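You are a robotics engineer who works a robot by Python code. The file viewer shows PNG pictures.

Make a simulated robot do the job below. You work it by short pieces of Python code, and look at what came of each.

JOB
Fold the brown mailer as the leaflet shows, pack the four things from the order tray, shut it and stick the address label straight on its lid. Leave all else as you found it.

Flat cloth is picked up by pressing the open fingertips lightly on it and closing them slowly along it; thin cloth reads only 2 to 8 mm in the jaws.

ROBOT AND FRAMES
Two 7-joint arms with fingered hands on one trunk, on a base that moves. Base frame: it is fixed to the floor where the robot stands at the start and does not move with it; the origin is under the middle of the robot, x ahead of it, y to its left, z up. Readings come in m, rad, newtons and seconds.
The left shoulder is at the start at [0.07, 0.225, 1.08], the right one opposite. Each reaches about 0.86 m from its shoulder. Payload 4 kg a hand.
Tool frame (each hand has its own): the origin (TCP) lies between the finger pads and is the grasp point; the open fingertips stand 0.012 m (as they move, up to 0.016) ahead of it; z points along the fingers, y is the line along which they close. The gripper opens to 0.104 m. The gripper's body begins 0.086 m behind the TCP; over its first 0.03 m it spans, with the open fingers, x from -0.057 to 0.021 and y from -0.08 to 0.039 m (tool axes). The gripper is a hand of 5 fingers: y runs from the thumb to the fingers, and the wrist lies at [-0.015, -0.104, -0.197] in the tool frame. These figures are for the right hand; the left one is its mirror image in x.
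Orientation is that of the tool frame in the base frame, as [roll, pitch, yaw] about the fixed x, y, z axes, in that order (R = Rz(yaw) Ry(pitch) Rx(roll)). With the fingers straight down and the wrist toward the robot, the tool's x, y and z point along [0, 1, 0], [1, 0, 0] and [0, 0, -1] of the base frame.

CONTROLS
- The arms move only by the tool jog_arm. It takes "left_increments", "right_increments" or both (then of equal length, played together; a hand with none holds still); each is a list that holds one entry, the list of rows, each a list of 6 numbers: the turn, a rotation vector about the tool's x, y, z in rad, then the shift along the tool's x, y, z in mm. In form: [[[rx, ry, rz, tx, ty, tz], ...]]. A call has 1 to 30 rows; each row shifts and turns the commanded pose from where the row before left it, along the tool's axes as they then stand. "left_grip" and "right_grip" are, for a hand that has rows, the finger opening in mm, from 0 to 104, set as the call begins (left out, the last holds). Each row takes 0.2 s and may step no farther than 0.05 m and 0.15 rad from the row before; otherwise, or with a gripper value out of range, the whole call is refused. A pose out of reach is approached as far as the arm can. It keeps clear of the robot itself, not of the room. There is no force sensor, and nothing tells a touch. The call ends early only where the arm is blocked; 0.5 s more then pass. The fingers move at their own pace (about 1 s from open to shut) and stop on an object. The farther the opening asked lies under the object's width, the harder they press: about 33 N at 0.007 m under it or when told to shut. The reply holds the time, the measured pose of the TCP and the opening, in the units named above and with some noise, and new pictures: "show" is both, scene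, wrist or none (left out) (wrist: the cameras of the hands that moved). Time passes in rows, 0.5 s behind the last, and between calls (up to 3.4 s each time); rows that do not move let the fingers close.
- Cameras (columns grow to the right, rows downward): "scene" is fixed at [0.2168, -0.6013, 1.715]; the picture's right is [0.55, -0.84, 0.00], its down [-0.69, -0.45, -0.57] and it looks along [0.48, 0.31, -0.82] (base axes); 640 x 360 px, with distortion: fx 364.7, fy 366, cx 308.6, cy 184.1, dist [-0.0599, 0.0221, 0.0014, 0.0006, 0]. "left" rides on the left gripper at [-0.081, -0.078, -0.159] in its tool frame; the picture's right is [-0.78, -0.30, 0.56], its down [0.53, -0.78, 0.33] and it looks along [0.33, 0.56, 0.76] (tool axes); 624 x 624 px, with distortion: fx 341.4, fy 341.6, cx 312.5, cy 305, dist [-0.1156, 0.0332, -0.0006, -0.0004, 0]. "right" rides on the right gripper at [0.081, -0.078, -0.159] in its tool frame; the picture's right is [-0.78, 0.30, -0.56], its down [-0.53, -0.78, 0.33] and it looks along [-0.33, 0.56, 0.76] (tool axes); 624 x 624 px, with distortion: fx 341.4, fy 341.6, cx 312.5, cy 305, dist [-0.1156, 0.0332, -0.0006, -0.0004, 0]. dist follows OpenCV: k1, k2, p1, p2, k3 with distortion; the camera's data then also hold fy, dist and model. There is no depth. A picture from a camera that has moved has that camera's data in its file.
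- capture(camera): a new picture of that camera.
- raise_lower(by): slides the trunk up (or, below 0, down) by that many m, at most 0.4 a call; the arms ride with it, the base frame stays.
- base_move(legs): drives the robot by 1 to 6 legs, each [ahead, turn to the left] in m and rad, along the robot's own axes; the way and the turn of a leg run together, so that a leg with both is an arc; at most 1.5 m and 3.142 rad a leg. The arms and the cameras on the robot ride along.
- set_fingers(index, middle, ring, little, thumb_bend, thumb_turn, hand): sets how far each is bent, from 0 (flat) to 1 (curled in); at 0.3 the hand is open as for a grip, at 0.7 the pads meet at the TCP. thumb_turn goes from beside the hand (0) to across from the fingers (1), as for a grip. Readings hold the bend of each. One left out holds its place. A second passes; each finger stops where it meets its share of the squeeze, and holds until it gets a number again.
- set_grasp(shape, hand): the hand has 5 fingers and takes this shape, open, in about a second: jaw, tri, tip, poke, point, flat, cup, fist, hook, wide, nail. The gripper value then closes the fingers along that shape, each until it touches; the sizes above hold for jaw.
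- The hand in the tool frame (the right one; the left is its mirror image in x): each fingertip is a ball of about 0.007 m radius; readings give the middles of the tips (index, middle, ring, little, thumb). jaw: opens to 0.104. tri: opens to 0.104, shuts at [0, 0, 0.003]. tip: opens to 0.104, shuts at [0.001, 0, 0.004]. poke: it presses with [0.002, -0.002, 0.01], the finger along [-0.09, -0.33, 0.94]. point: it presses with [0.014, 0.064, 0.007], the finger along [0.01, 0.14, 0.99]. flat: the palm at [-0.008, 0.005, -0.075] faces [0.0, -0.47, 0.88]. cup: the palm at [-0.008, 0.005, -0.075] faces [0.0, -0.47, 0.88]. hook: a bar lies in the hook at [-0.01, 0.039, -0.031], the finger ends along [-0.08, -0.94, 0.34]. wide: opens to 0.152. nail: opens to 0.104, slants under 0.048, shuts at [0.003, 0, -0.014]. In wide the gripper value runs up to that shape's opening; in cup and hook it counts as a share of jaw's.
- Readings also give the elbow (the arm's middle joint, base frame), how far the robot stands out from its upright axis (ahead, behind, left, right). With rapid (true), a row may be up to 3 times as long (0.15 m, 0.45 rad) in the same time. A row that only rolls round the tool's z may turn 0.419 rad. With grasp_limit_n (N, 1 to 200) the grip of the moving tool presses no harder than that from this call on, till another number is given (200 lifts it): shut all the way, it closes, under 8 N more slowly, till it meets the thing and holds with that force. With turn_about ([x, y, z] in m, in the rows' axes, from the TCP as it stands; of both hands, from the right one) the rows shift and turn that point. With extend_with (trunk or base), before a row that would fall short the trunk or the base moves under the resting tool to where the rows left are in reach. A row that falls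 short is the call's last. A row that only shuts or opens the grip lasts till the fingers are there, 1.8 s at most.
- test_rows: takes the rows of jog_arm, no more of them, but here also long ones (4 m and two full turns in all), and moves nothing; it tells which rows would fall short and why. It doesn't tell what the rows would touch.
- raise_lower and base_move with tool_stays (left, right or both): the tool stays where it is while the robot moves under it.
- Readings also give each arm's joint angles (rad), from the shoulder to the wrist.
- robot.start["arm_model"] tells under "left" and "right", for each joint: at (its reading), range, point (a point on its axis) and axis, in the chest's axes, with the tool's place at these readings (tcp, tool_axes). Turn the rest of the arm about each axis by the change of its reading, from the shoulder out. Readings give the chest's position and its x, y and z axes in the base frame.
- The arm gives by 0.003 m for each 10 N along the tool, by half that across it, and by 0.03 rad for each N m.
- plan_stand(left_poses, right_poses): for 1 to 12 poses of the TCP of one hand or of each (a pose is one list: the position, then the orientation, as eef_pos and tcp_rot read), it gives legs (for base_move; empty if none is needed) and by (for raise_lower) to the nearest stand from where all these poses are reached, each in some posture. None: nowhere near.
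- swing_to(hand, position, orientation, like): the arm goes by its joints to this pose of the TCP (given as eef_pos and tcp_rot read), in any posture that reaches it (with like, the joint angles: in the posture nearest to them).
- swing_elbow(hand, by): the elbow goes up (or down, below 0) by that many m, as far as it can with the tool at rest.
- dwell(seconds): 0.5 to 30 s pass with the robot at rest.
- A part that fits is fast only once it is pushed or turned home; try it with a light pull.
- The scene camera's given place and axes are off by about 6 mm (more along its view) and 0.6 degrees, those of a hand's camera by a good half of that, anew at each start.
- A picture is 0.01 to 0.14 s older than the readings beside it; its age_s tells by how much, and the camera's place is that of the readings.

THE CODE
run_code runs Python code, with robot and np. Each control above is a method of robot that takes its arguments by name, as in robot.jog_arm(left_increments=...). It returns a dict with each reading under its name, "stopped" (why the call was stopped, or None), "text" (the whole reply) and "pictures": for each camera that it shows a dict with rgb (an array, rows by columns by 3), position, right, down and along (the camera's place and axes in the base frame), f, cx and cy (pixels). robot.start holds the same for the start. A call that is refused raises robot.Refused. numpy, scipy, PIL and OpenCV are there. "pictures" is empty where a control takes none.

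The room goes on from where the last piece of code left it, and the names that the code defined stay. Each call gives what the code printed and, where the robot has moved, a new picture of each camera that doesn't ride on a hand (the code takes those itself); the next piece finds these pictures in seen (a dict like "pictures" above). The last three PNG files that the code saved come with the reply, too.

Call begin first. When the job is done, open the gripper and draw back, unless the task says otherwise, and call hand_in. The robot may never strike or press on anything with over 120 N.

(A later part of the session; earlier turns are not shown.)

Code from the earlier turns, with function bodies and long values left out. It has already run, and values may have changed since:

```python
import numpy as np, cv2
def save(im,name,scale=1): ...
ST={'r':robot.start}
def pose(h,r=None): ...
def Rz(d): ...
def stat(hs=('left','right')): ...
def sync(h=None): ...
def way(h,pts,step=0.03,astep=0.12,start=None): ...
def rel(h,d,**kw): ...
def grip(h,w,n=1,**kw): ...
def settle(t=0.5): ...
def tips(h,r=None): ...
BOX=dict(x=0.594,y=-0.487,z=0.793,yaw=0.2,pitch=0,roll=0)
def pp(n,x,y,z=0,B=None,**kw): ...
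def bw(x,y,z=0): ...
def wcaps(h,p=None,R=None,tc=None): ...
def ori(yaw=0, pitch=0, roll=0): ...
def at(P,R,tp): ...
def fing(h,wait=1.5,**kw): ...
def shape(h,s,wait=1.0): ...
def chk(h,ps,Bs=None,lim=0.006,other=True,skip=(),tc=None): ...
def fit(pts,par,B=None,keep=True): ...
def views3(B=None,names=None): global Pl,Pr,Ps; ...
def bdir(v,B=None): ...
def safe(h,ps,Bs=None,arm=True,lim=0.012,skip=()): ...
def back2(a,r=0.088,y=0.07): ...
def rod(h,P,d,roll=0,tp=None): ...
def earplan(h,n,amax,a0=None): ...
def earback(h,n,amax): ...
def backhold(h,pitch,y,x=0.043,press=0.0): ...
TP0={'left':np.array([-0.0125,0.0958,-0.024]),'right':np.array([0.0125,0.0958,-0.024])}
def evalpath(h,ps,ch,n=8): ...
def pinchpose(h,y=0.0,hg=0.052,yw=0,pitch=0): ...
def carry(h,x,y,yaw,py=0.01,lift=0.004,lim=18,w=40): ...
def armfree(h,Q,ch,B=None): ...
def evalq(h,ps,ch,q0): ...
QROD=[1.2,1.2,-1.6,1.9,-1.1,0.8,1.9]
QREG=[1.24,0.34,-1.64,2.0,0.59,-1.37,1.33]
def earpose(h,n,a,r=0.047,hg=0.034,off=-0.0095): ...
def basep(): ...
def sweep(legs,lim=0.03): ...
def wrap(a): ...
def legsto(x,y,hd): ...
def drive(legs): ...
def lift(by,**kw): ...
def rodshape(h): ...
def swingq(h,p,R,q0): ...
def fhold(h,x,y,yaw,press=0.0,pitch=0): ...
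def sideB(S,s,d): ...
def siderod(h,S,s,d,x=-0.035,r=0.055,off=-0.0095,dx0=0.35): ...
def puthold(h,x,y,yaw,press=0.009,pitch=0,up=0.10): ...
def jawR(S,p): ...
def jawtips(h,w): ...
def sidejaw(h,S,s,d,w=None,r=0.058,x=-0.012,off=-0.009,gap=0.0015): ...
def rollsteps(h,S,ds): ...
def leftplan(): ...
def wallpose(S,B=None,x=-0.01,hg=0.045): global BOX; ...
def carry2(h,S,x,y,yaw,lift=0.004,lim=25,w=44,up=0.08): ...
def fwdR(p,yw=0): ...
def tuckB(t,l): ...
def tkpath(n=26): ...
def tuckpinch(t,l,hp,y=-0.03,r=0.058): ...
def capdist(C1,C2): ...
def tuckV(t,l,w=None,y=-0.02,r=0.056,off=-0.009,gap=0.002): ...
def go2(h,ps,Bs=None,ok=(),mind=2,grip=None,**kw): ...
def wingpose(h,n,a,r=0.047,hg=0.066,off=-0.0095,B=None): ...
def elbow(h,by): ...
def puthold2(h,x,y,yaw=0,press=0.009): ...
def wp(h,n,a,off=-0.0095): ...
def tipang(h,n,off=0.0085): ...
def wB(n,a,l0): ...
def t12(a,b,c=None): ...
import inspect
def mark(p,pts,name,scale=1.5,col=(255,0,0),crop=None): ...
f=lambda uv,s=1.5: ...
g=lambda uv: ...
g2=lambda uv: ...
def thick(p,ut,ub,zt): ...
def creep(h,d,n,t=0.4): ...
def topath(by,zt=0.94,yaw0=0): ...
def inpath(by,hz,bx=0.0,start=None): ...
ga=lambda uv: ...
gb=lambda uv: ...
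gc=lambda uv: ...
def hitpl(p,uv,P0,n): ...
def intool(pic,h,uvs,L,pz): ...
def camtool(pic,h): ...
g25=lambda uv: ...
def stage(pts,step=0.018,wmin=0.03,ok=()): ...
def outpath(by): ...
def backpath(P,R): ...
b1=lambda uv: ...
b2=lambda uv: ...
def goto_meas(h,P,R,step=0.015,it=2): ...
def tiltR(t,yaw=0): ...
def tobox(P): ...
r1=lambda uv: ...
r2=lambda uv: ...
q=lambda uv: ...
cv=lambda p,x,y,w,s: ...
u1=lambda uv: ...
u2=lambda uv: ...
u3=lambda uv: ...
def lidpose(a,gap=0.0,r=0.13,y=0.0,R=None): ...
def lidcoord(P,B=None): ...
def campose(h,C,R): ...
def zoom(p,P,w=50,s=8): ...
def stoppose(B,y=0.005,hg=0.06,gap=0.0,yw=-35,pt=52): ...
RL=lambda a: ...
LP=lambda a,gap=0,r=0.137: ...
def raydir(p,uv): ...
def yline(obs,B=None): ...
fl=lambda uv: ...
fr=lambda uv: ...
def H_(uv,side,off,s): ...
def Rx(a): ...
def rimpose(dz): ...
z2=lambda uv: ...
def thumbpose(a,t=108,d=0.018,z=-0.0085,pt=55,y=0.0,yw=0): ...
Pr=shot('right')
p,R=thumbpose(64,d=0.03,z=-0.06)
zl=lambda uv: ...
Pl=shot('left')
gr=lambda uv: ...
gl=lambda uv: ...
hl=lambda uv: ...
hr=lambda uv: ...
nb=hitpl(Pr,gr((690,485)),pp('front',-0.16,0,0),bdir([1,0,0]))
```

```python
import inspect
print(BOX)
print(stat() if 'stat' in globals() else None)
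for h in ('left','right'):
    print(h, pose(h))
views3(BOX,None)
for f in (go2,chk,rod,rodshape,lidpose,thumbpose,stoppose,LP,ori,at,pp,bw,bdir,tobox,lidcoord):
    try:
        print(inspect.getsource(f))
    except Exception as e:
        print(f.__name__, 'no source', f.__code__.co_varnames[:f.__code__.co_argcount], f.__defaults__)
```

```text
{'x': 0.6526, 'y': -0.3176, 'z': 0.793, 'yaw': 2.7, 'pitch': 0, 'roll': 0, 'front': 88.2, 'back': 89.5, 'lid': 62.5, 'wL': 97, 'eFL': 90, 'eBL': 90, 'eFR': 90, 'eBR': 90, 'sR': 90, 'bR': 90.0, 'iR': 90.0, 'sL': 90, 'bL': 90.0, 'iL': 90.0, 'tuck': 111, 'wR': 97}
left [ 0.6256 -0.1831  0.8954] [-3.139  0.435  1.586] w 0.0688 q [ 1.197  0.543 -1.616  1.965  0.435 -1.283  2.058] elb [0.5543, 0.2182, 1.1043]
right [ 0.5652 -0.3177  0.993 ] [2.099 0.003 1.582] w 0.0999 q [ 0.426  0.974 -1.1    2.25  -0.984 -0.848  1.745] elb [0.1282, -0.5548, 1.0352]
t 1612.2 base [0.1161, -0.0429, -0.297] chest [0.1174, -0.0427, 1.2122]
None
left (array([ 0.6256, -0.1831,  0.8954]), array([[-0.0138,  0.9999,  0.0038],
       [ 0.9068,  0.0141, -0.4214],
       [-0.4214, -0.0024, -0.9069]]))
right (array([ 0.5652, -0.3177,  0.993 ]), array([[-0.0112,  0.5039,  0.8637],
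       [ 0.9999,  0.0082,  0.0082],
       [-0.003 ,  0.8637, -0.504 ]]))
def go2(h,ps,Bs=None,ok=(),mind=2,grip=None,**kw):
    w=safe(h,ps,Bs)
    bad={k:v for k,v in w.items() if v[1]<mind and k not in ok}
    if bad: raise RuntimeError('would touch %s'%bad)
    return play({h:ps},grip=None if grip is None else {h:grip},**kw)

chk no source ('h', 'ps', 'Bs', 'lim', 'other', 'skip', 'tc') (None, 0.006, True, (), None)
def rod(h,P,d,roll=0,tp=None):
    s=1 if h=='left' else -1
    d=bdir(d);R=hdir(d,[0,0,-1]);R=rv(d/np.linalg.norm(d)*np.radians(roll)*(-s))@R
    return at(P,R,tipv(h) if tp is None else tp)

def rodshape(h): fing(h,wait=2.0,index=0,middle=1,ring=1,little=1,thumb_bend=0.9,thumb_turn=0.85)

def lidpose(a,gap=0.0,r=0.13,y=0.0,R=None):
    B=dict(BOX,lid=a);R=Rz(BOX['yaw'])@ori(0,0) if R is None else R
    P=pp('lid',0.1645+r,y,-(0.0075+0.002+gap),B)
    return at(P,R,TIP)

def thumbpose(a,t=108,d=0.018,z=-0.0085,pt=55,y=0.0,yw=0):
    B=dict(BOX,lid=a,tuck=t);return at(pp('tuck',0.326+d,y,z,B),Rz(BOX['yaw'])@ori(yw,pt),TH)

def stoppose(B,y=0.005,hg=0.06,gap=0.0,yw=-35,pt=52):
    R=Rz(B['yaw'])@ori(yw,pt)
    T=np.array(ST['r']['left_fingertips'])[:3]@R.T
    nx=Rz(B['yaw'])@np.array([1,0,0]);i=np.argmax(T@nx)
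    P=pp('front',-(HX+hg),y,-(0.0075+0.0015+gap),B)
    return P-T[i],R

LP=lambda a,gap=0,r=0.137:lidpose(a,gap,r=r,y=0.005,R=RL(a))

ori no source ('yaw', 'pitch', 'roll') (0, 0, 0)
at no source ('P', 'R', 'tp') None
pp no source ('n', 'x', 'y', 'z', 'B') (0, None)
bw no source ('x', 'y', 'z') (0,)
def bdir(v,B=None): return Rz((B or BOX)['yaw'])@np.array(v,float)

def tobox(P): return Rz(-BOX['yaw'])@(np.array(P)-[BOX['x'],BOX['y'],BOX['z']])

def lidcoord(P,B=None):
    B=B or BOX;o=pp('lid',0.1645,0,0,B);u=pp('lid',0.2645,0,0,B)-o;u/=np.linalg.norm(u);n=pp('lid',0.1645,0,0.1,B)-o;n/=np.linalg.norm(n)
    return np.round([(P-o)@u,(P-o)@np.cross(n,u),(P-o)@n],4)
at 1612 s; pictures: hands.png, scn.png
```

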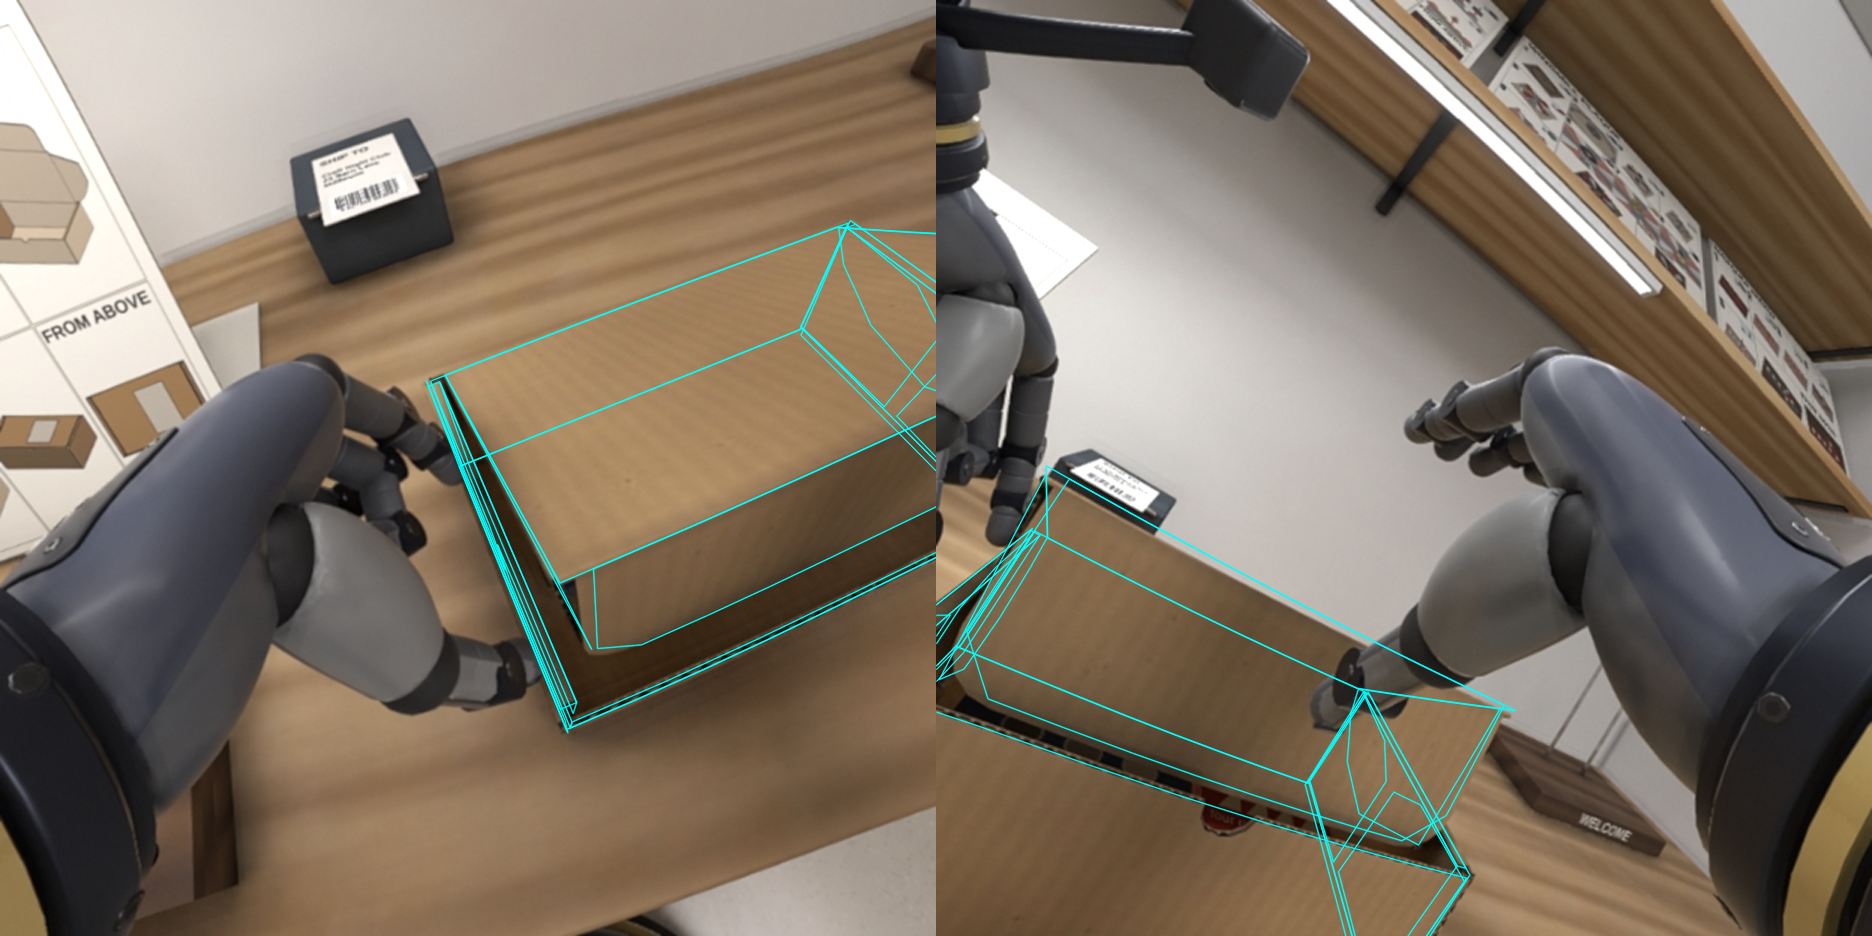

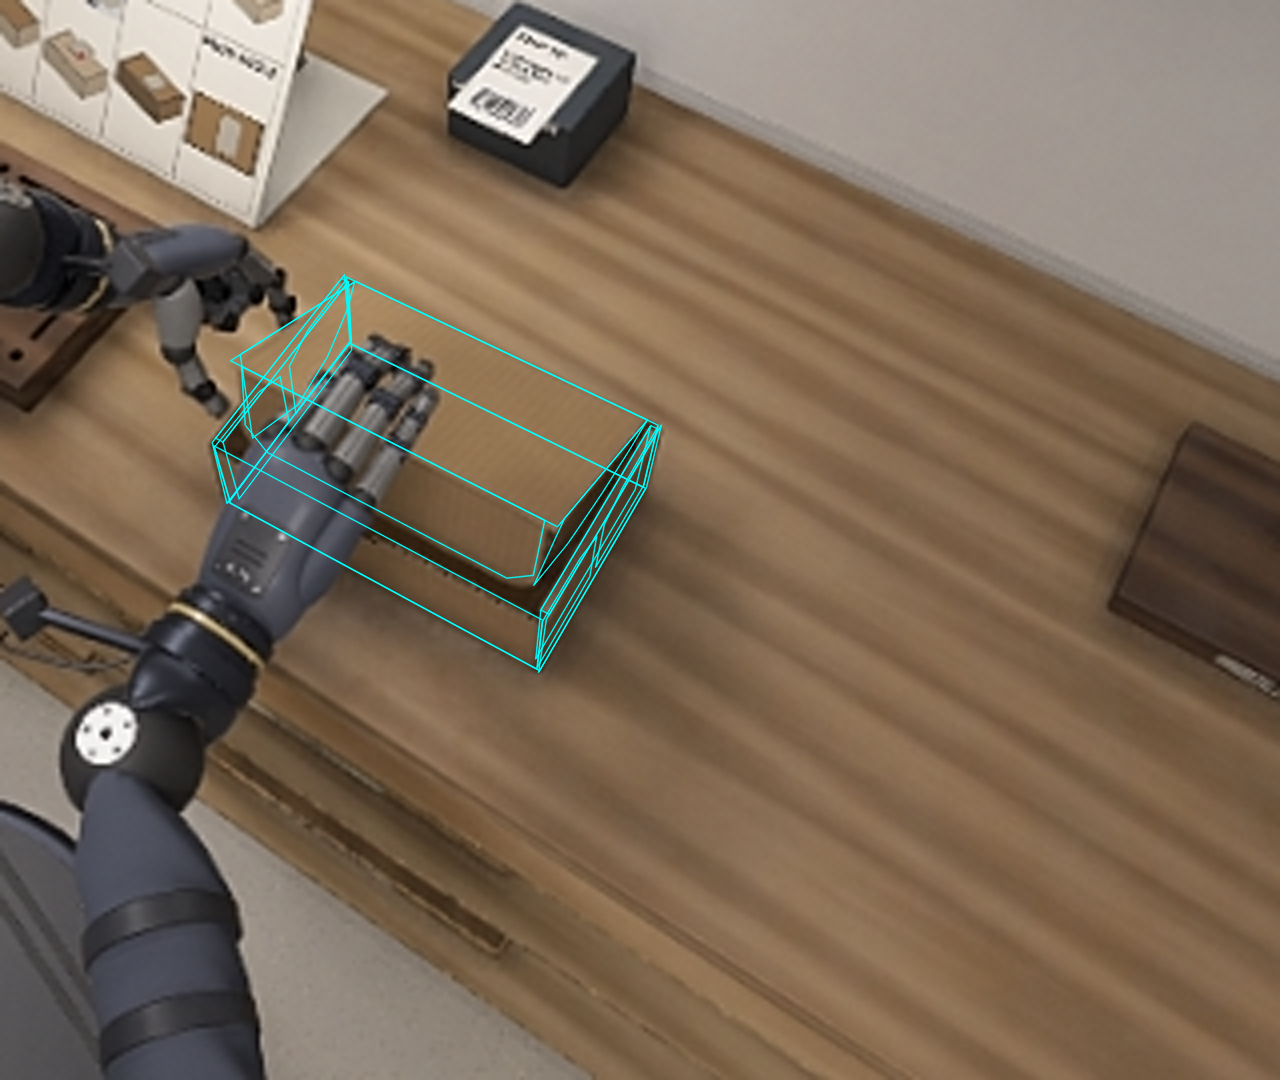

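```python
sync()
ps=way('left',[(np.array([0.635,-0.12,0.94]),ori(0,5)),(np.array([0.65,-0.08,0.97]),ori(-10,5))])
print(go2('left',ps) and 'ok');settle()
rodshape('left')
print(np.round(ST['r']['left_fingertips'],4));stat()
for yw in (-15,-25,-35):
  for sl in (0,10,20):
    d=np.array([np.cos(np.radians(yw))*np.cos(np.radians(sl)),np.sin(np.radians(yw))*np.cos(np.radians(sl)),np.sin(np.radians(sl))])
    pts=[bw(*(np.array([-0.05,0,0.115])-d*0.09)),bw(-0.05,0,0.115),bw(-0.07,0,0.16),bw(-0.10,0,0.19)]
    ps=[rod('left',P,d) for P in pts]
    for nm,q0 in (('reg',QREG),('rod',QROD)):
        r=evalq('left',ps,None,q0)
        print(yw,sl,nm,None if r is None else (np.round(r[:4],3),np.round(r[4][0],2)))
```

```text
left near: {}
left every row is in reach
ok
[[-0.01    0.0829 -0.0107]
 [ 0.0103 -0.0067 -0.0576]
 [ 0.0251 -0.0098 -0.0621]
 [ 0.0363 -0.0096 -0.0671]
 [-0.0182  0.026  -0.0223]]
left [ 0.6498 -0.0789  0.9676] [ 3.056 -0.001  1.394] w 0.0443 q [ 1.503  0.707 -1.67   2.121  0.717 -1.484  1.614] elb [0.5614, 0.2637, 1.1864]
right [ 0.5652 -0.3167  0.9918] [2.099 0.003 1.582] w 0.0999 q [ 0.431  0.977 -1.098  2.258 -0.972 -0.852  1.737] elb [0.1244, -0.5564, 1.0306]
t 1617.6 base [0.1161, -0.0429, -0.297] chest [0.1166, -0.0427, 1.2067]
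-15 0 reg (array([0.051, 0.443, 0.487, 0.106]), array([ 0.68, -0.1 , -1.8 ,  1.66, -0.62, -1.94,  1.67]))
-15 0 rod None
-15 10 reg (array([0.03 , 0.465, 0.514, 0.112]), array([ 0.74, -0.15, -1.99,  1.48, -0.64, -1.97,  1.86]))
-15 10 rod None
-15 20 reg (array([0.032, 0.492, 0.545, 0.093]), array([ 0.72, -0.21, -2.12,  1.24, -0.69, -1.97,  2.02]))
-15 20 rod (array([0.03 , 0.492, 0.546, 0.096]), array([-0.26, -0.37, -0.72,  1.24, -2.37, -0.95,  1.98]))
-25 0 reg (array([0.094, 0.408, 0.458, 0.121]), array([ 0.92,  0.  , -2.02,  1.85, -0.43, -1.91,  1.85]))
-25 0 rod None
-25 10 reg (array([0.132, 0.432, 0.486, 0.106]), array([ 0.83, -0.01, -2.08,  1.67, -0.65, -1.88,  1.91]))
-25 10 rod None
-25 20 reg (array([0.168, 0.462, 0.52 , 0.078]), array([ 0.75, -0.03, -2.11,  1.43, -0.84, -1.83,  2.  ]))
-25 20 rod (array([0.03 , 0.462, 0.521, 0.08 ]), array([-0.4 , -0.37, -0.51,  1.43, -2.78, -0.61,  2.3 ]))
-35 0 reg (array([0.319, 0.381, 0.437, 0.121]), array([ 0.93,  0.21, -2.01,  1.99, -0.55, -1.69,  1.78]))
-35 0 rod None
-35 10 reg (array([0.356, 0.406, 0.466, 0.092]), array([ 0.84,  0.19, -2.05,  1.8 , -0.8 , -1.65,  1.88]))
-35 10 rod None
-35 20 reg (array([0.378, 0.439, 0.502, 0.058]), array([ 0.75,  0.15, -2.06,  1.56, -1.01, -1.63,  2.01]))
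-35 20 rod (array([0.553, 0.439, 0.502, 0.058]), array([ 0.58,  0.22, -1.83,  1.56, -1.19, -1.45,  1.92]))
at 1618 s; pictures: scene
```

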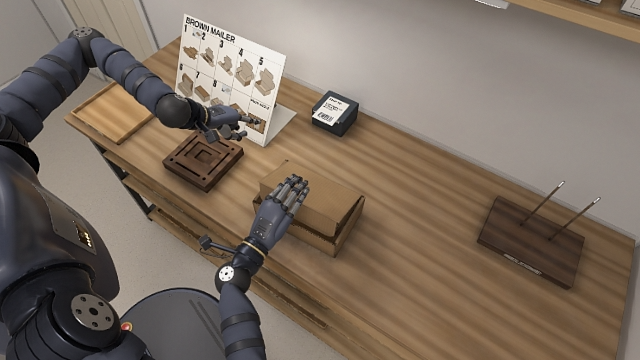

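```python
def wedge(a,t=111,depth=0.026,y=-0.01):
    B=dict(BOX,lid=a,tuck=t)
    C=pp('lid',0.326,y,0,B);u=pp('lid',0.226,y,0,B)-C;u/=np.linalg.norm(u);v=pp('tuck',0.386,y,0,B)-C;v/=np.linalg.norm(v)
    z=u+v;z/=np.linalg.norm(z);zb=Rz(-BOX['yaw'])@z;pt=np.degrees(np.arctan2(zb[0],-zb[2]))
    R=Rz(BOX['yaw'])@ori(0,pt)
    return C+z*(depth-0.003),R
p,R=wedge(62.5);print(p,R.round(2))
sync()
p0,R0=wedge(62.5,depth=-0.035)
ps=way('right',[(np.array([0.555,-0.325,1.0]),ori(2.7,45)),(p0,R0)])
go2('right',ps,grip=80);settle()
print(np.round(ST['r']['left_fingertips'],4))
views3(BOX,None)
```

```text
[ 0.6034 -0.3299  0.9314] [[-0.05  0.89  0.46]
 [ 1.    0.04  0.02]
 [ 0.    0.46 -0.89]]
right near: {}
right every row is in reach
[[-0.01    0.0829 -0.0107]
 [ 0.0103 -0.0067 -0.0576]
 [ 0.0251 -0.0098 -0.0621]
 [ 0.0363 -0.0096 -0.0671]
 [-0.0182  0.026  -0.0223]]
at 1620 s; pictures: scene, hands.png, scn.png
```

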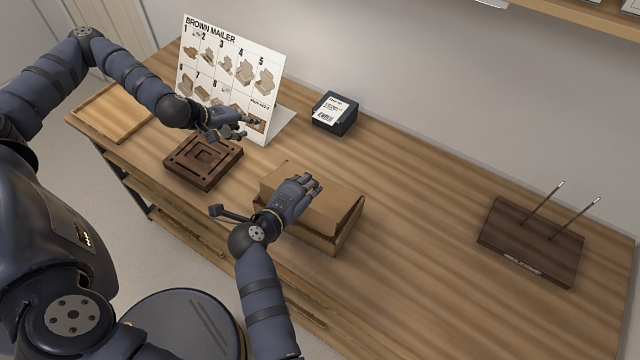

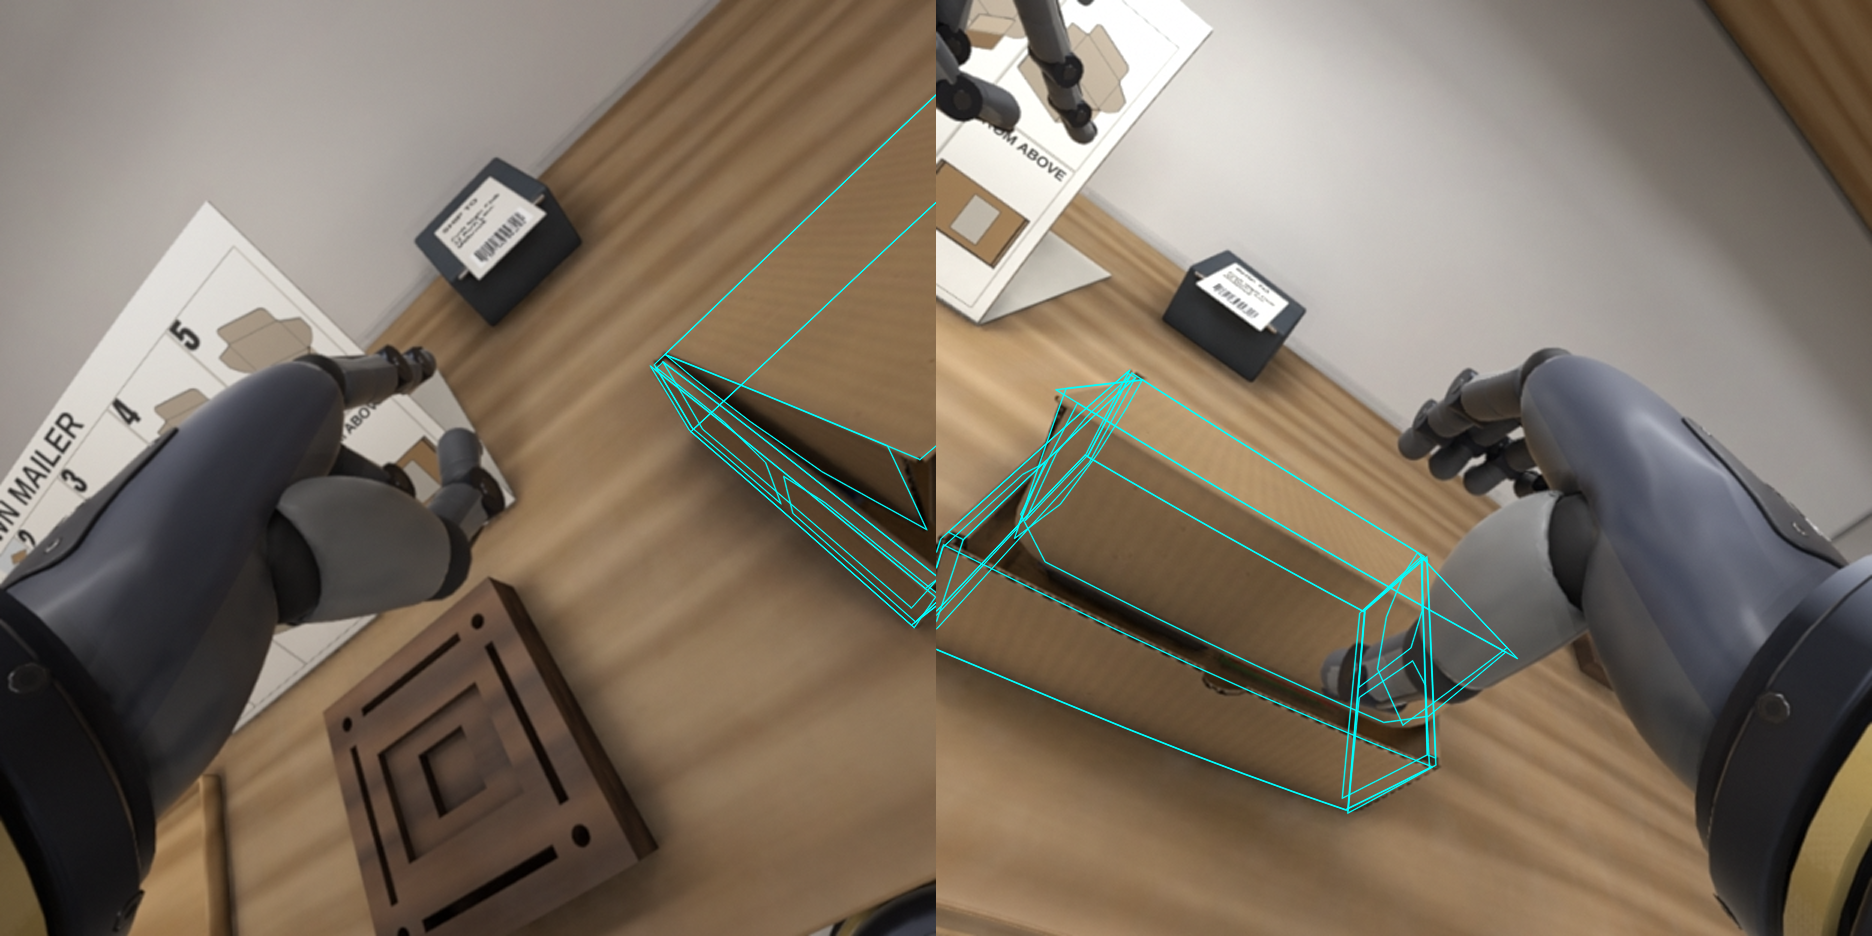

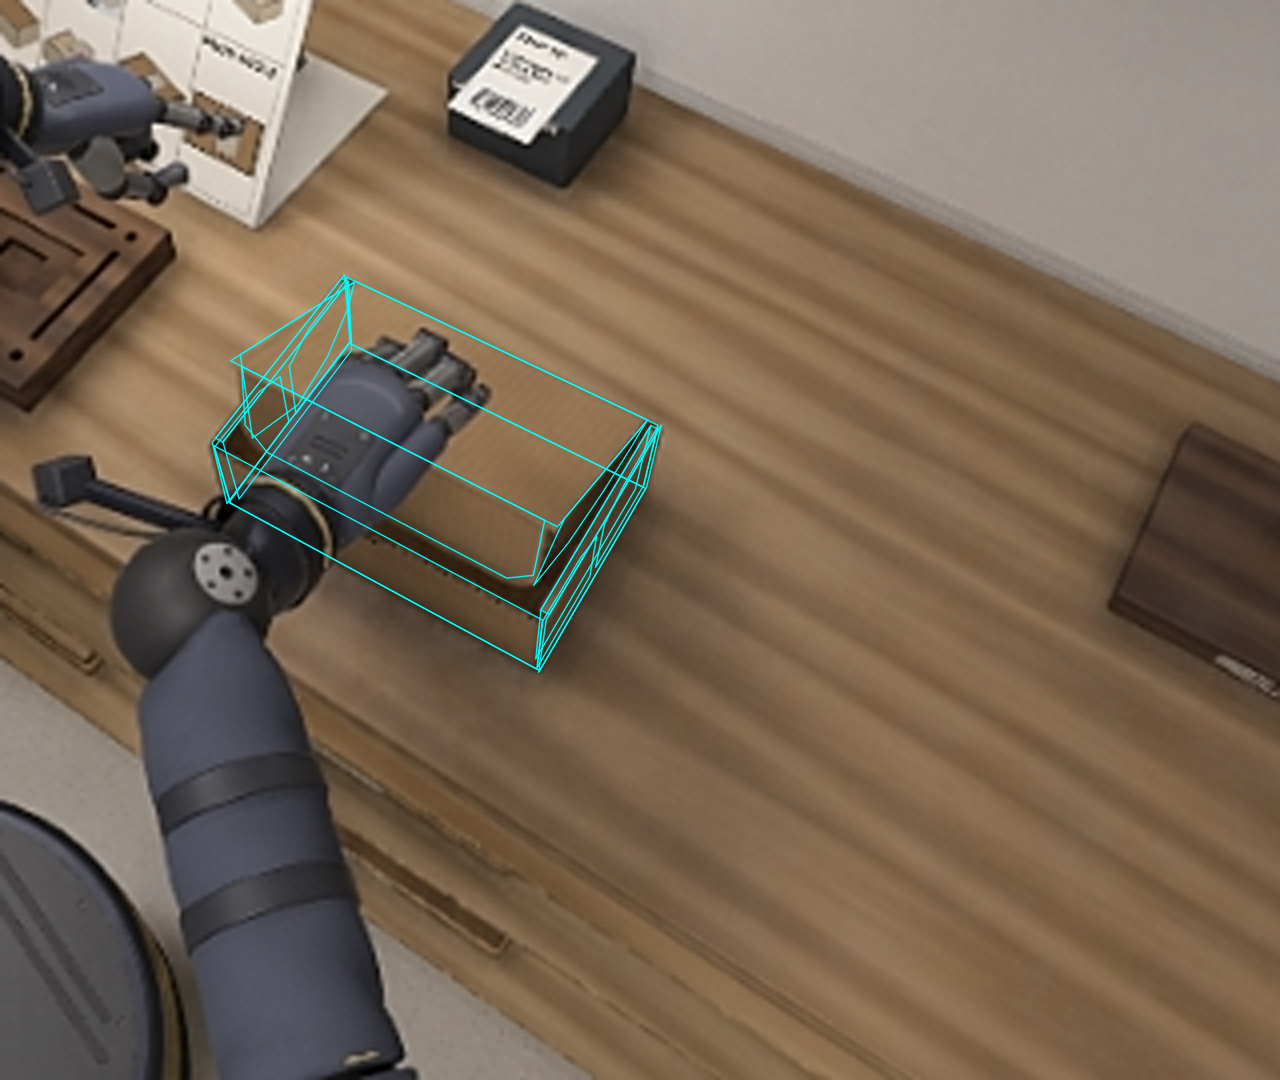

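```python
shape('left','jaw');grip('left',100,grasp_limit_n=15);rodshape('left');settle(0.5)
print(np.round(ST['r']['left_fingertips'],4), [ (k,v) for k,v in ST['r'].items() if 'bend' in k])
def dv(yw,sl): return np.array([np.cos(np.radians(yw))*np.cos(np.radians(sl)),np.sin(np.radians(yw))*np.cos(np.radians(sl)),np.sin(np.radians(sl))])
D=dv(-35,8)
S0=rod('left',bw(*(np.array([-0.05,-0.02,0.115])-D*0.11)),D);print(S0)
sync()
ps=way('left',[(np.array([0.61,-0.13,0.97]),ori(-30,25)),(S0[0]+[0.03,0.06,0.04],ori(-35,50)),S0])
w=safe('left',ps);print(w)
```

```text
[[-0.0123  0.0965 -0.0245]
 [ 0.0098 -0.0204 -0.0381]
 [ 0.0232 -0.0242 -0.0354]
 [ 0.0364 -0.0059 -0.0149]
 [-0.0178  0.0229 -0.0166]] [('left_bend', [0.0, 0.9, 0.87, 0.75, 0.93, 0.87]), ('right_bend', [0.4, 0.4, 0.39, 0.39, 0.39, 0.98])]
(array([ 0.4776, -0.2457,  0.8054]), array([[ 0.5344,  0.5766,  0.6181],
       [ 0.8453, -0.3645, -0.3907],
       [ 0.    ,  0.7312, -0.6821]]))
left near: {'lid': ('f02', 10, 8), 'tuck': ('f02', 11, 8)}
left every row is in reach
{'lid': ('f02', 10, 8), 'tuck': ('f02', 11, 8)}
at 1627 s; pictures: scene
```

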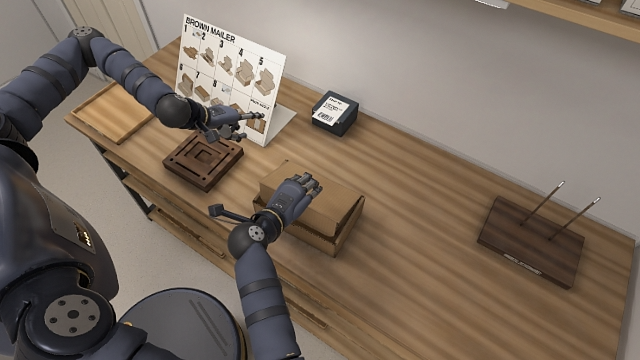

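```python
fing('left',wait=1.5,index=0,middle=0.5,ring=0.5,little=0.5,thumb_bend=0.3,thumb_turn=0.1)
fing('left',wait=2.0,middle=1,ring=1,little=1)
print(np.round(ST['r']['left_fingertips'],4), ST['r']['left_bend'])
ps=[rod('left',bw(-0.045,-0.02,0.115),D)]
print(chk('left',ps,[dict(BOX,lid=42)],lim=0.02,other=False))
for c in wcaps('left',*ps[0]): print([np.round(tobox(x),3) if np.ndim(x) else x for x in c])
views3(BOX,None)
```

```text
[[-0.0123  0.0965 -0.0245]
 [ 0.0097 -0.0188 -0.039 ]
 [ 0.0232 -0.0223 -0.045 ]
 [ 0.0327 -0.0164 -0.0311]
 [-0.1046 -0.0354 -0.067 ]] [0.0, 0.91, 0.91, 0.83, 0.29, 0.1]
left near: {'front': ('f11', -10, 0), 'tuck': ('f01', 3, 0)}
{'front': ('f11', -10, 0), 'tuck': ('f01', 3, 0)}
[array([-0.245,  0.153,  0.086]), array([-0.245,  0.153,  0.086]), 0.04, 'wrist']
[array([-0.245,  0.153,  0.086]), array([-0.195,  0.119,  0.079]), 0.031, 'cuff']
[array([-0.262,  0.048,  0.079]), array([-0.282,  0.053,  0.081]), 0.024, 'cam']
[array([-0.262,  0.048,  0.079]), array([-0.212,  0.1  ,  0.079]), 0.01, 'boom']
[array([-0.177,  0.089,  0.072]), array([-0.122,  0.034,  0.101]), 0.014, 'palm']
[array([-0.115,  0.03 ,  0.104]), array([-0.082,  0.006,  0.122]), 0.0095, 'f00']
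[array([-0.082,  0.006,  0.122]), array([-0.06 , -0.01 ,  0.122]), 0.009, 'f01']
[array([-0.06 , -0.01 ,  0.122]), array([-0.045, -0.02 ,  0.115]), 0.007, 'f02']
[array([-0.171,  0.099,  0.072]), array([-0.106,  0.051,  0.102]), 0.014, 'palm']
[array([-0.099,  0.046,  0.105]), array([-0.079,  0.031,  0.069]), 0.0095, 'f10']
[array([-0.079,  0.031,  0.069]), array([-0.09 ,  0.039,  0.045]), 0.009, 'f11']
[array([-0.09 ,  0.039,  0.045]), array([-0.105,  0.049,  0.041]), 0.007, 'f12']
[array([-0.165,  0.107,  0.072]), array([-0.101,  0.071,  0.1  ]), 0.014, 'palm']
[array([-0.095,  0.066,  0.103]), array([-0.074,  0.047,  0.068]), 0.0095, 'f20']
[array([-0.074,  0.047,  0.068]), array([-0.087,  0.054,  0.044]), 0.009, 'f21']
[array([-0.087,  0.054,  0.044]), array([-0.103,  0.064,  0.042]), 0.007, 'f22']
[array([-0.16 ,  0.114,  0.072]), array([-0.103,  0.093,  0.096]), 0.014, 'palm']
[array([-0.096,  0.088,  0.099]), array([-0.072,  0.063,  0.078]), 0.0095, 'f30']
[array([-0.072,  0.063,  0.078]), array([-0.075,  0.058,  0.051]), 0.009, 'f31']
[array([-0.075,  0.058,  0.051]), array([-0.086,  0.064,  0.037]), 0.007, 'f32']
[array([-0.16 ,  0.061,  0.075]), array([-0.194,  0.03 ,  0.056]), 0.016, 't0']
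[array([-0.194,  0.03 ,  0.056]), array([-0.202, -0.005,  0.048]), 0.01, 't1']
[array([-0.202, -0.005,  0.048]), array([-0.197, -0.026,  0.048]), 0.0075, 't2']
at 1633 s; pictures: scene, hands.png, scn.png
```

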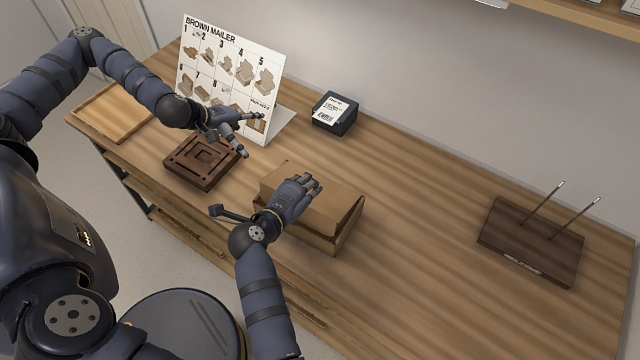

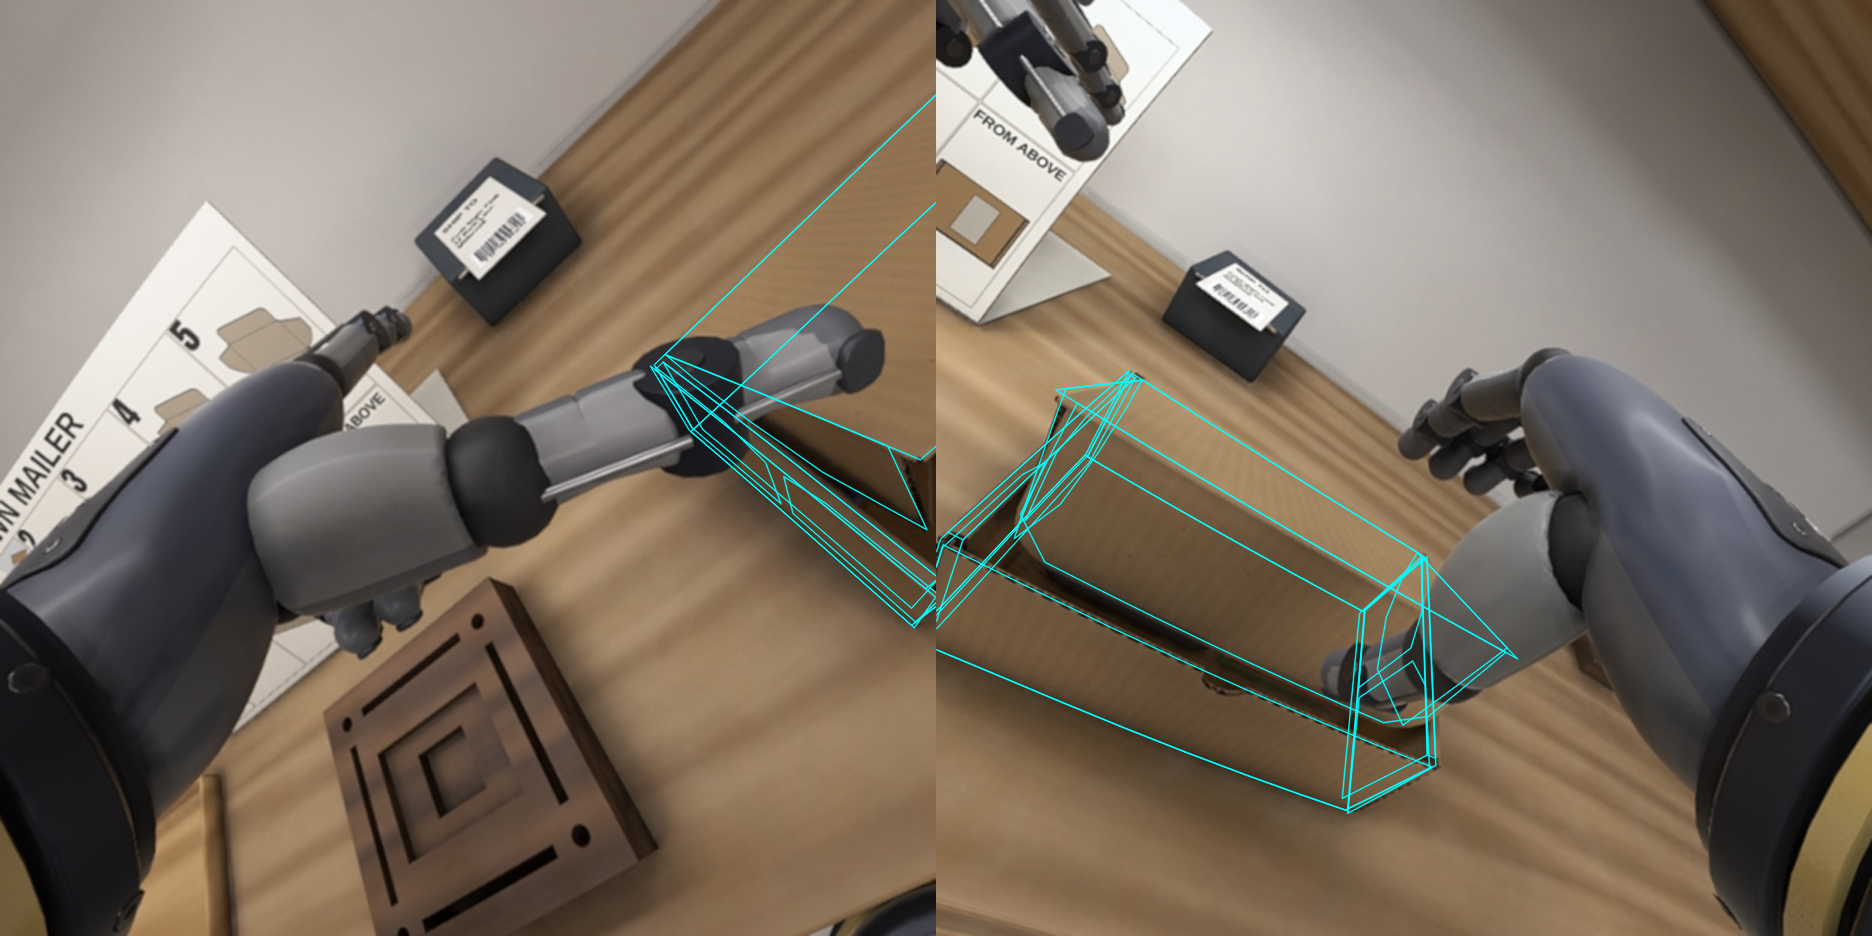

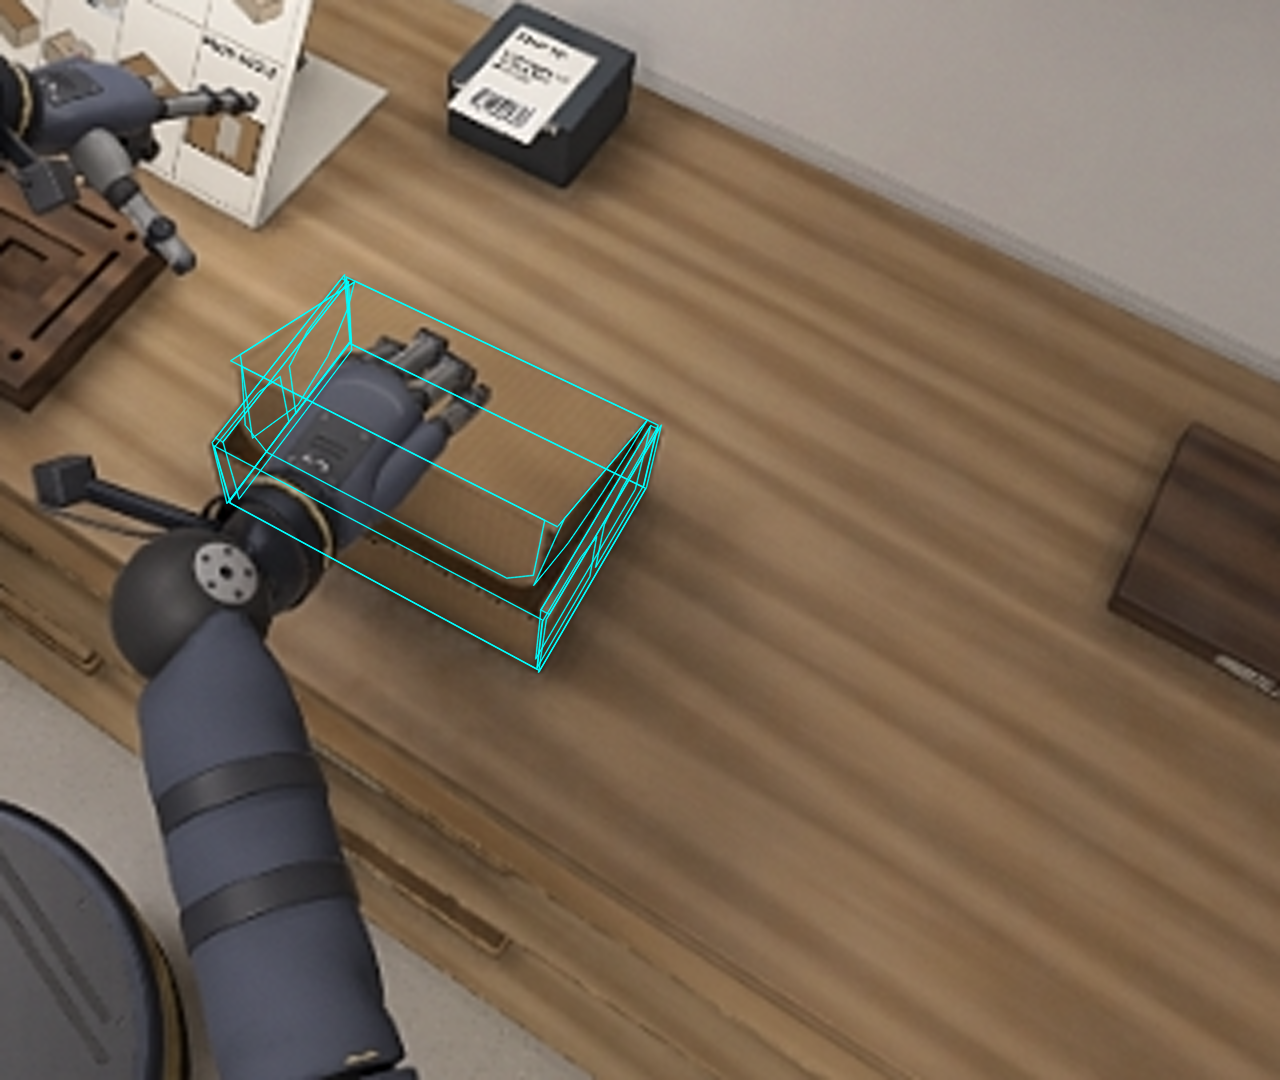

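```python
fing('left',wait=2.0,index=0,middle=0,ring=0,little=0,thumb_bend=0.3,thumb_turn=0.25)
print(np.round(ST['r']['left_fingertips'],4), ST['r']['left_bend'])
D=dv(-33,8)
ps=[rod('left',bw(-0.05,-0.03,0.112),D)]
print(chk('left',ps,[dict(BOX,lid=42)],lim=0.02,other=False))
for c in wcaps('left',*ps[0]): print([np.round(tobox(x),3) if np.ndim(x) else x for x in c])
S0=rod('left',bw(-0.135,-0.0,0.112),D)
sync()
ps=way('left',[(np.array([0.60,-0.12,0.97]),ori(-30,20)),(S0[0]+[0.02,0.08,0.06],ori(-33,45)),S0])
w=safe('left',ps);print(w)
```

```text
[[-0.0123  0.0965 -0.0245]
 [ 0.0097  0.047   0.005 ]
 [ 0.0281  0.0366 -0.0006]
 [ 0.0434  0.0438 -0.0129]
 [-0.0961 -0.0438 -0.0466]] [0.0, 0.39, 0.47, 0.42, 0.34, 0.24]
left near: {'front': ('f30', 2, 0), 'tuck': ('f01', 7, 0)}
{'front': ('f30', 2, 0), 'tuck': ('f01', 7, 0)}
[array([-0.256,  0.136,  0.083]), array([-0.256,  0.136,  0.083]), 0.04, 'wrist']
[array([-0.256,  0.136,  0.083]), array([-0.205,  0.103,  0.076]), 0.031, 'cuff']
[array([-0.27 ,  0.031,  0.076]), array([-0.289,  0.035,  0.078]), 0.024, 'cam']
[array([-0.27 ,  0.031,  0.076]), array([-0.221,  0.084,  0.076]), 0.01, 'boom']
[array([-0.186,  0.075,  0.069]), array([-0.129,  0.022,  0.098]), 0.014, 'palm']
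[array([-0.122,  0.017,  0.101]), array([-0.088, -0.005,  0.119]), 0.0095, 'f00']
[array([-0.088, -0.005,  0.119]), array([-0.065, -0.02 ,  0.119]), 0.009, 'f01']
[array([-0.065, -0.02 ,  0.119]), array([-0.05 , -0.03 ,  0.112]), 0.007, 'f02']
[array([-0.18 ,  0.084,  0.069]), array([-0.113,  0.039,  0.099]), 0.014, 'palm']
[array([-0.106,  0.034,  0.102]), array([-0.071,  0.011,  0.093]), 0.0095, 'f10']
[array([-0.071,  0.011,  0.093]), array([-0.054, -0.001,  0.073]), 0.009, 'f11']
[array([-0.054, -0.001,  0.073]), array([-0.048, -0.005,  0.056]), 0.007, 'f12']
[array([-0.175,  0.092,  0.069]), array([-0.11 ,  0.059,  0.097]), 0.014, 'palm']
[array([-0.103,  0.055,  0.1  ]), array([-0.067,  0.03 ,  0.091]), 0.0095, 'f20']
[array([-0.067,  0.03 ,  0.091]), array([-0.051,  0.019,  0.07 ]), 0.009, 'f21']
[array([-0.051,  0.019,  0.07 ]), array([-0.048,  0.017,  0.052]), 0.007, 'f22']
[array([-0.17 ,  0.1  ,  0.069]), array([-0.112,  0.081,  0.093]), 0.014, 'palm']
[array([-0.105,  0.076,  0.096]), array([-0.072,  0.053,  0.093]), 0.0095, 'f30']
[array([-0.072,  0.053,  0.093]), array([-0.053,  0.039,  0.08 ]), 0.009, 'f31']
[array([-0.053,  0.039,  0.08 ]), array([-0.043,  0.032,  0.066]), 0.007, 'f32']
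[array([-0.167,  0.047,  0.072]), array([-0.193,  0.013,  0.045]), 0.016, 't0']
[array([-0.193,  0.013,  0.045]), array([-0.195, -0.019,  0.03 ]), 0.01, 't1']
[array([-0.195, -0.019,  0.03 ]), array([-0.189, -0.039,  0.024]), 0.0075, 't2']
left near: {'lid': ('f11', 10, 7)}
left every row is in reach
{'lid': ('f11', 10, 7)}
at 1636 s; pictures: scene
```

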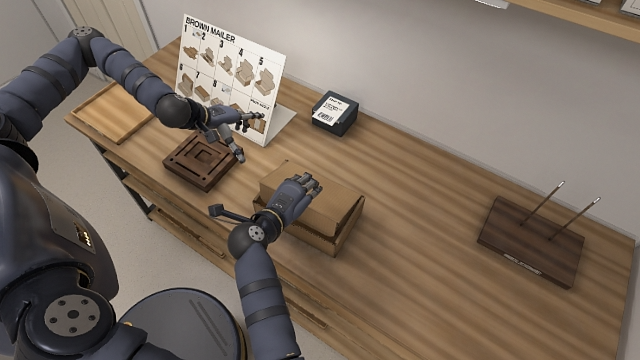

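```python
settle(1.0);print(ST['r']['left_bend'])
fing('left',wait=2.0,index=0,middle=0,ring=0,little=0,thumb_bend=0.3,thumb_turn=0.15)
print(np.round(ST['r']['left_fingertips'],4), ST['r']['left_bend'])
ps=[rod('left',bw(-0.05,-0.03,0.112),D)]
print(chk('left',ps,[dict(BOX,lid=42)],lim=0.02,other=False))
for c in wcaps('left',*ps[0]): print([np.round(tobox(x),3) if np.ndim(x) else x for x in c])
```

```text
[0.0, 0.19, 0.26, 0.3, 0.34, 0.24]
[[-0.0123  0.0965 -0.0245]
 [ 0.0112  0.1057 -0.0192]
 [ 0.0323  0.0969 -0.0238]
 [ 0.0539  0.0767 -0.0375]
 [-0.1019 -0.0386 -0.0599]] [0.0, 0.0, 0.01, 0.0, 0.35, 0.18]
left near: {'front': ('f20', 9, 0), 'tuck': ('f01', 7, 0)}
{'front': ('f20', 9, 0), 'tuck': ('f01', 7, 0)}
[array([-0.256,  0.136,  0.083]), array([-0.256,  0.136,  0.083]), 0.04, 'wrist']
[array([-0.256,  0.136,  0.083]), array([-0.205,  0.103,  0.076]), 0.031, 'cuff']
[array([-0.27 ,  0.031,  0.076]), array([-0.289,  0.035,  0.078]), 0.024, 'cam']
[array([-0.27 ,  0.031,  0.076]), array([-0.221,  0.084,  0.076]), 0.01, 'boom']
[array([-0.186,  0.075,  0.069]), array([-0.129,  0.022,  0.098]), 0.014, 'palm']
[array([-0.122,  0.017,  0.101]), array([-0.088, -0.005,  0.119]), 0.0095, 'f00']
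[array([-0.088, -0.005,  0.119]), array([-0.065, -0.02 ,  0.119]), 0.009, 'f01']
[array([-0.065, -0.02 ,  0.119]), array([-0.05 , -0.03 ,  0.112]), 0.007, 'f02']
[array([-0.18 ,  0.084,  0.069]), array([-0.113,  0.039,  0.099]), 0.014, 'palm']
[array([-0.106,  0.034,  0.102]), array([-0.069,  0.01 ,  0.108]), 0.0095, 'f10']
[array([-0.069,  0.01 ,  0.108]), array([-0.045, -0.005,  0.112]), 0.009, 'f11']
[array([-0.045, -0.005,  0.112]), array([-0.029, -0.016,  0.115]), 0.007, 'f12']
[array([-0.175,  0.092,  0.069]), array([-0.11 ,  0.059,  0.097]), 0.014, 'palm']
[array([-0.103,  0.055,  0.1  ]), array([-0.065,  0.032,  0.106]), 0.0095, 'f20']
[array([-0.065,  0.032,  0.106]), array([-0.041,  0.017,  0.109]), 0.009, 'f21']
[array([-0.041,  0.017,  0.109]), array([-0.025,  0.007,  0.112]), 0.007, 'f22']
[array([-0.17 ,  0.1  ,  0.069]), array([-0.112,  0.081,  0.093]), 0.014, 'palm']
[array([-0.105,  0.076,  0.096]), array([-0.073,  0.059,  0.114]), 0.0095, 'f30']
[array([-0.073,  0.059,  0.114]), array([-0.049,  0.046,  0.114]), 0.009, 'f31']
[array([-0.049,  0.046,  0.114]), array([-0.033,  0.038,  0.106]), 0.007, 'f32']
[array([-0.167,  0.047,  0.072]), array([-0.198,  0.014,  0.051]), 0.016, 't0']
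[array([-0.198,  0.014,  0.051]), array([-0.203, -0.02 ,  0.04 ]), 0.01, 't1']
[array([-0.203, -0.02 ,  0.04 ]), array([-0.198, -0.041,  0.037]), 0.0075, 't2']
at 1641 s; pictures: scene
```

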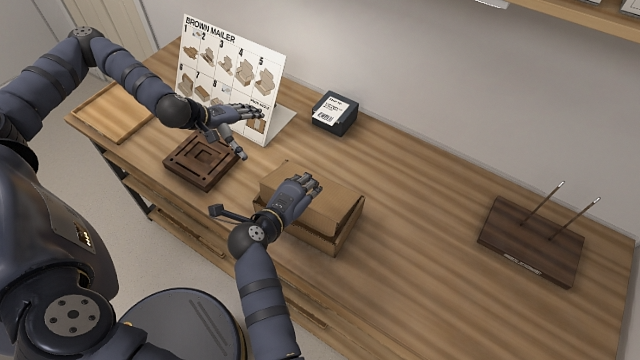

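```python
S0=rod('left',bw(-0.13,0.07,0.115),D)
sync()
ps=way('left',[(np.array([0.59,-0.10,0.97]),ori(-30,20)),(S0[0]+[0.01,0.05,0.07],ori(-33,42)),S0],step=0.025)
go2('left',ps,mind=6);settle();stat()
print(np.round([tobox(t) for t in tips('left')],3))
views3(BOX,None)
```

```text
left near: {}
left every row is in reach
left [ 0.4846 -0.221   0.8207] [2.32  0.002 1.043] w 0.1506 q [ 0.782  0.227 -2.03   1.838 -0.817 -1.679  1.845] elb [0.4814, 0.1403, 0.9749]
right [ 0.5742 -0.3316  0.9857] [2.656 0.    1.613] w 0.0796 q [ 0.906  1.028 -1.201  2.292  0.209 -0.958  1.154] elb [0.1816, -0.5843, 1.1019]
t 1644.5 base [0.1161, -0.0429, -0.297] chest [0.1165, -0.0422, 1.2103]
[[-0.13   0.068  0.115]
 [-0.108  0.082  0.118]
 [-0.105  0.105  0.115]
 [-0.114  0.136  0.109]
 [-0.278  0.057  0.04 ]]
at 1644 s; pictures: scene, hands.png, scn.png
```

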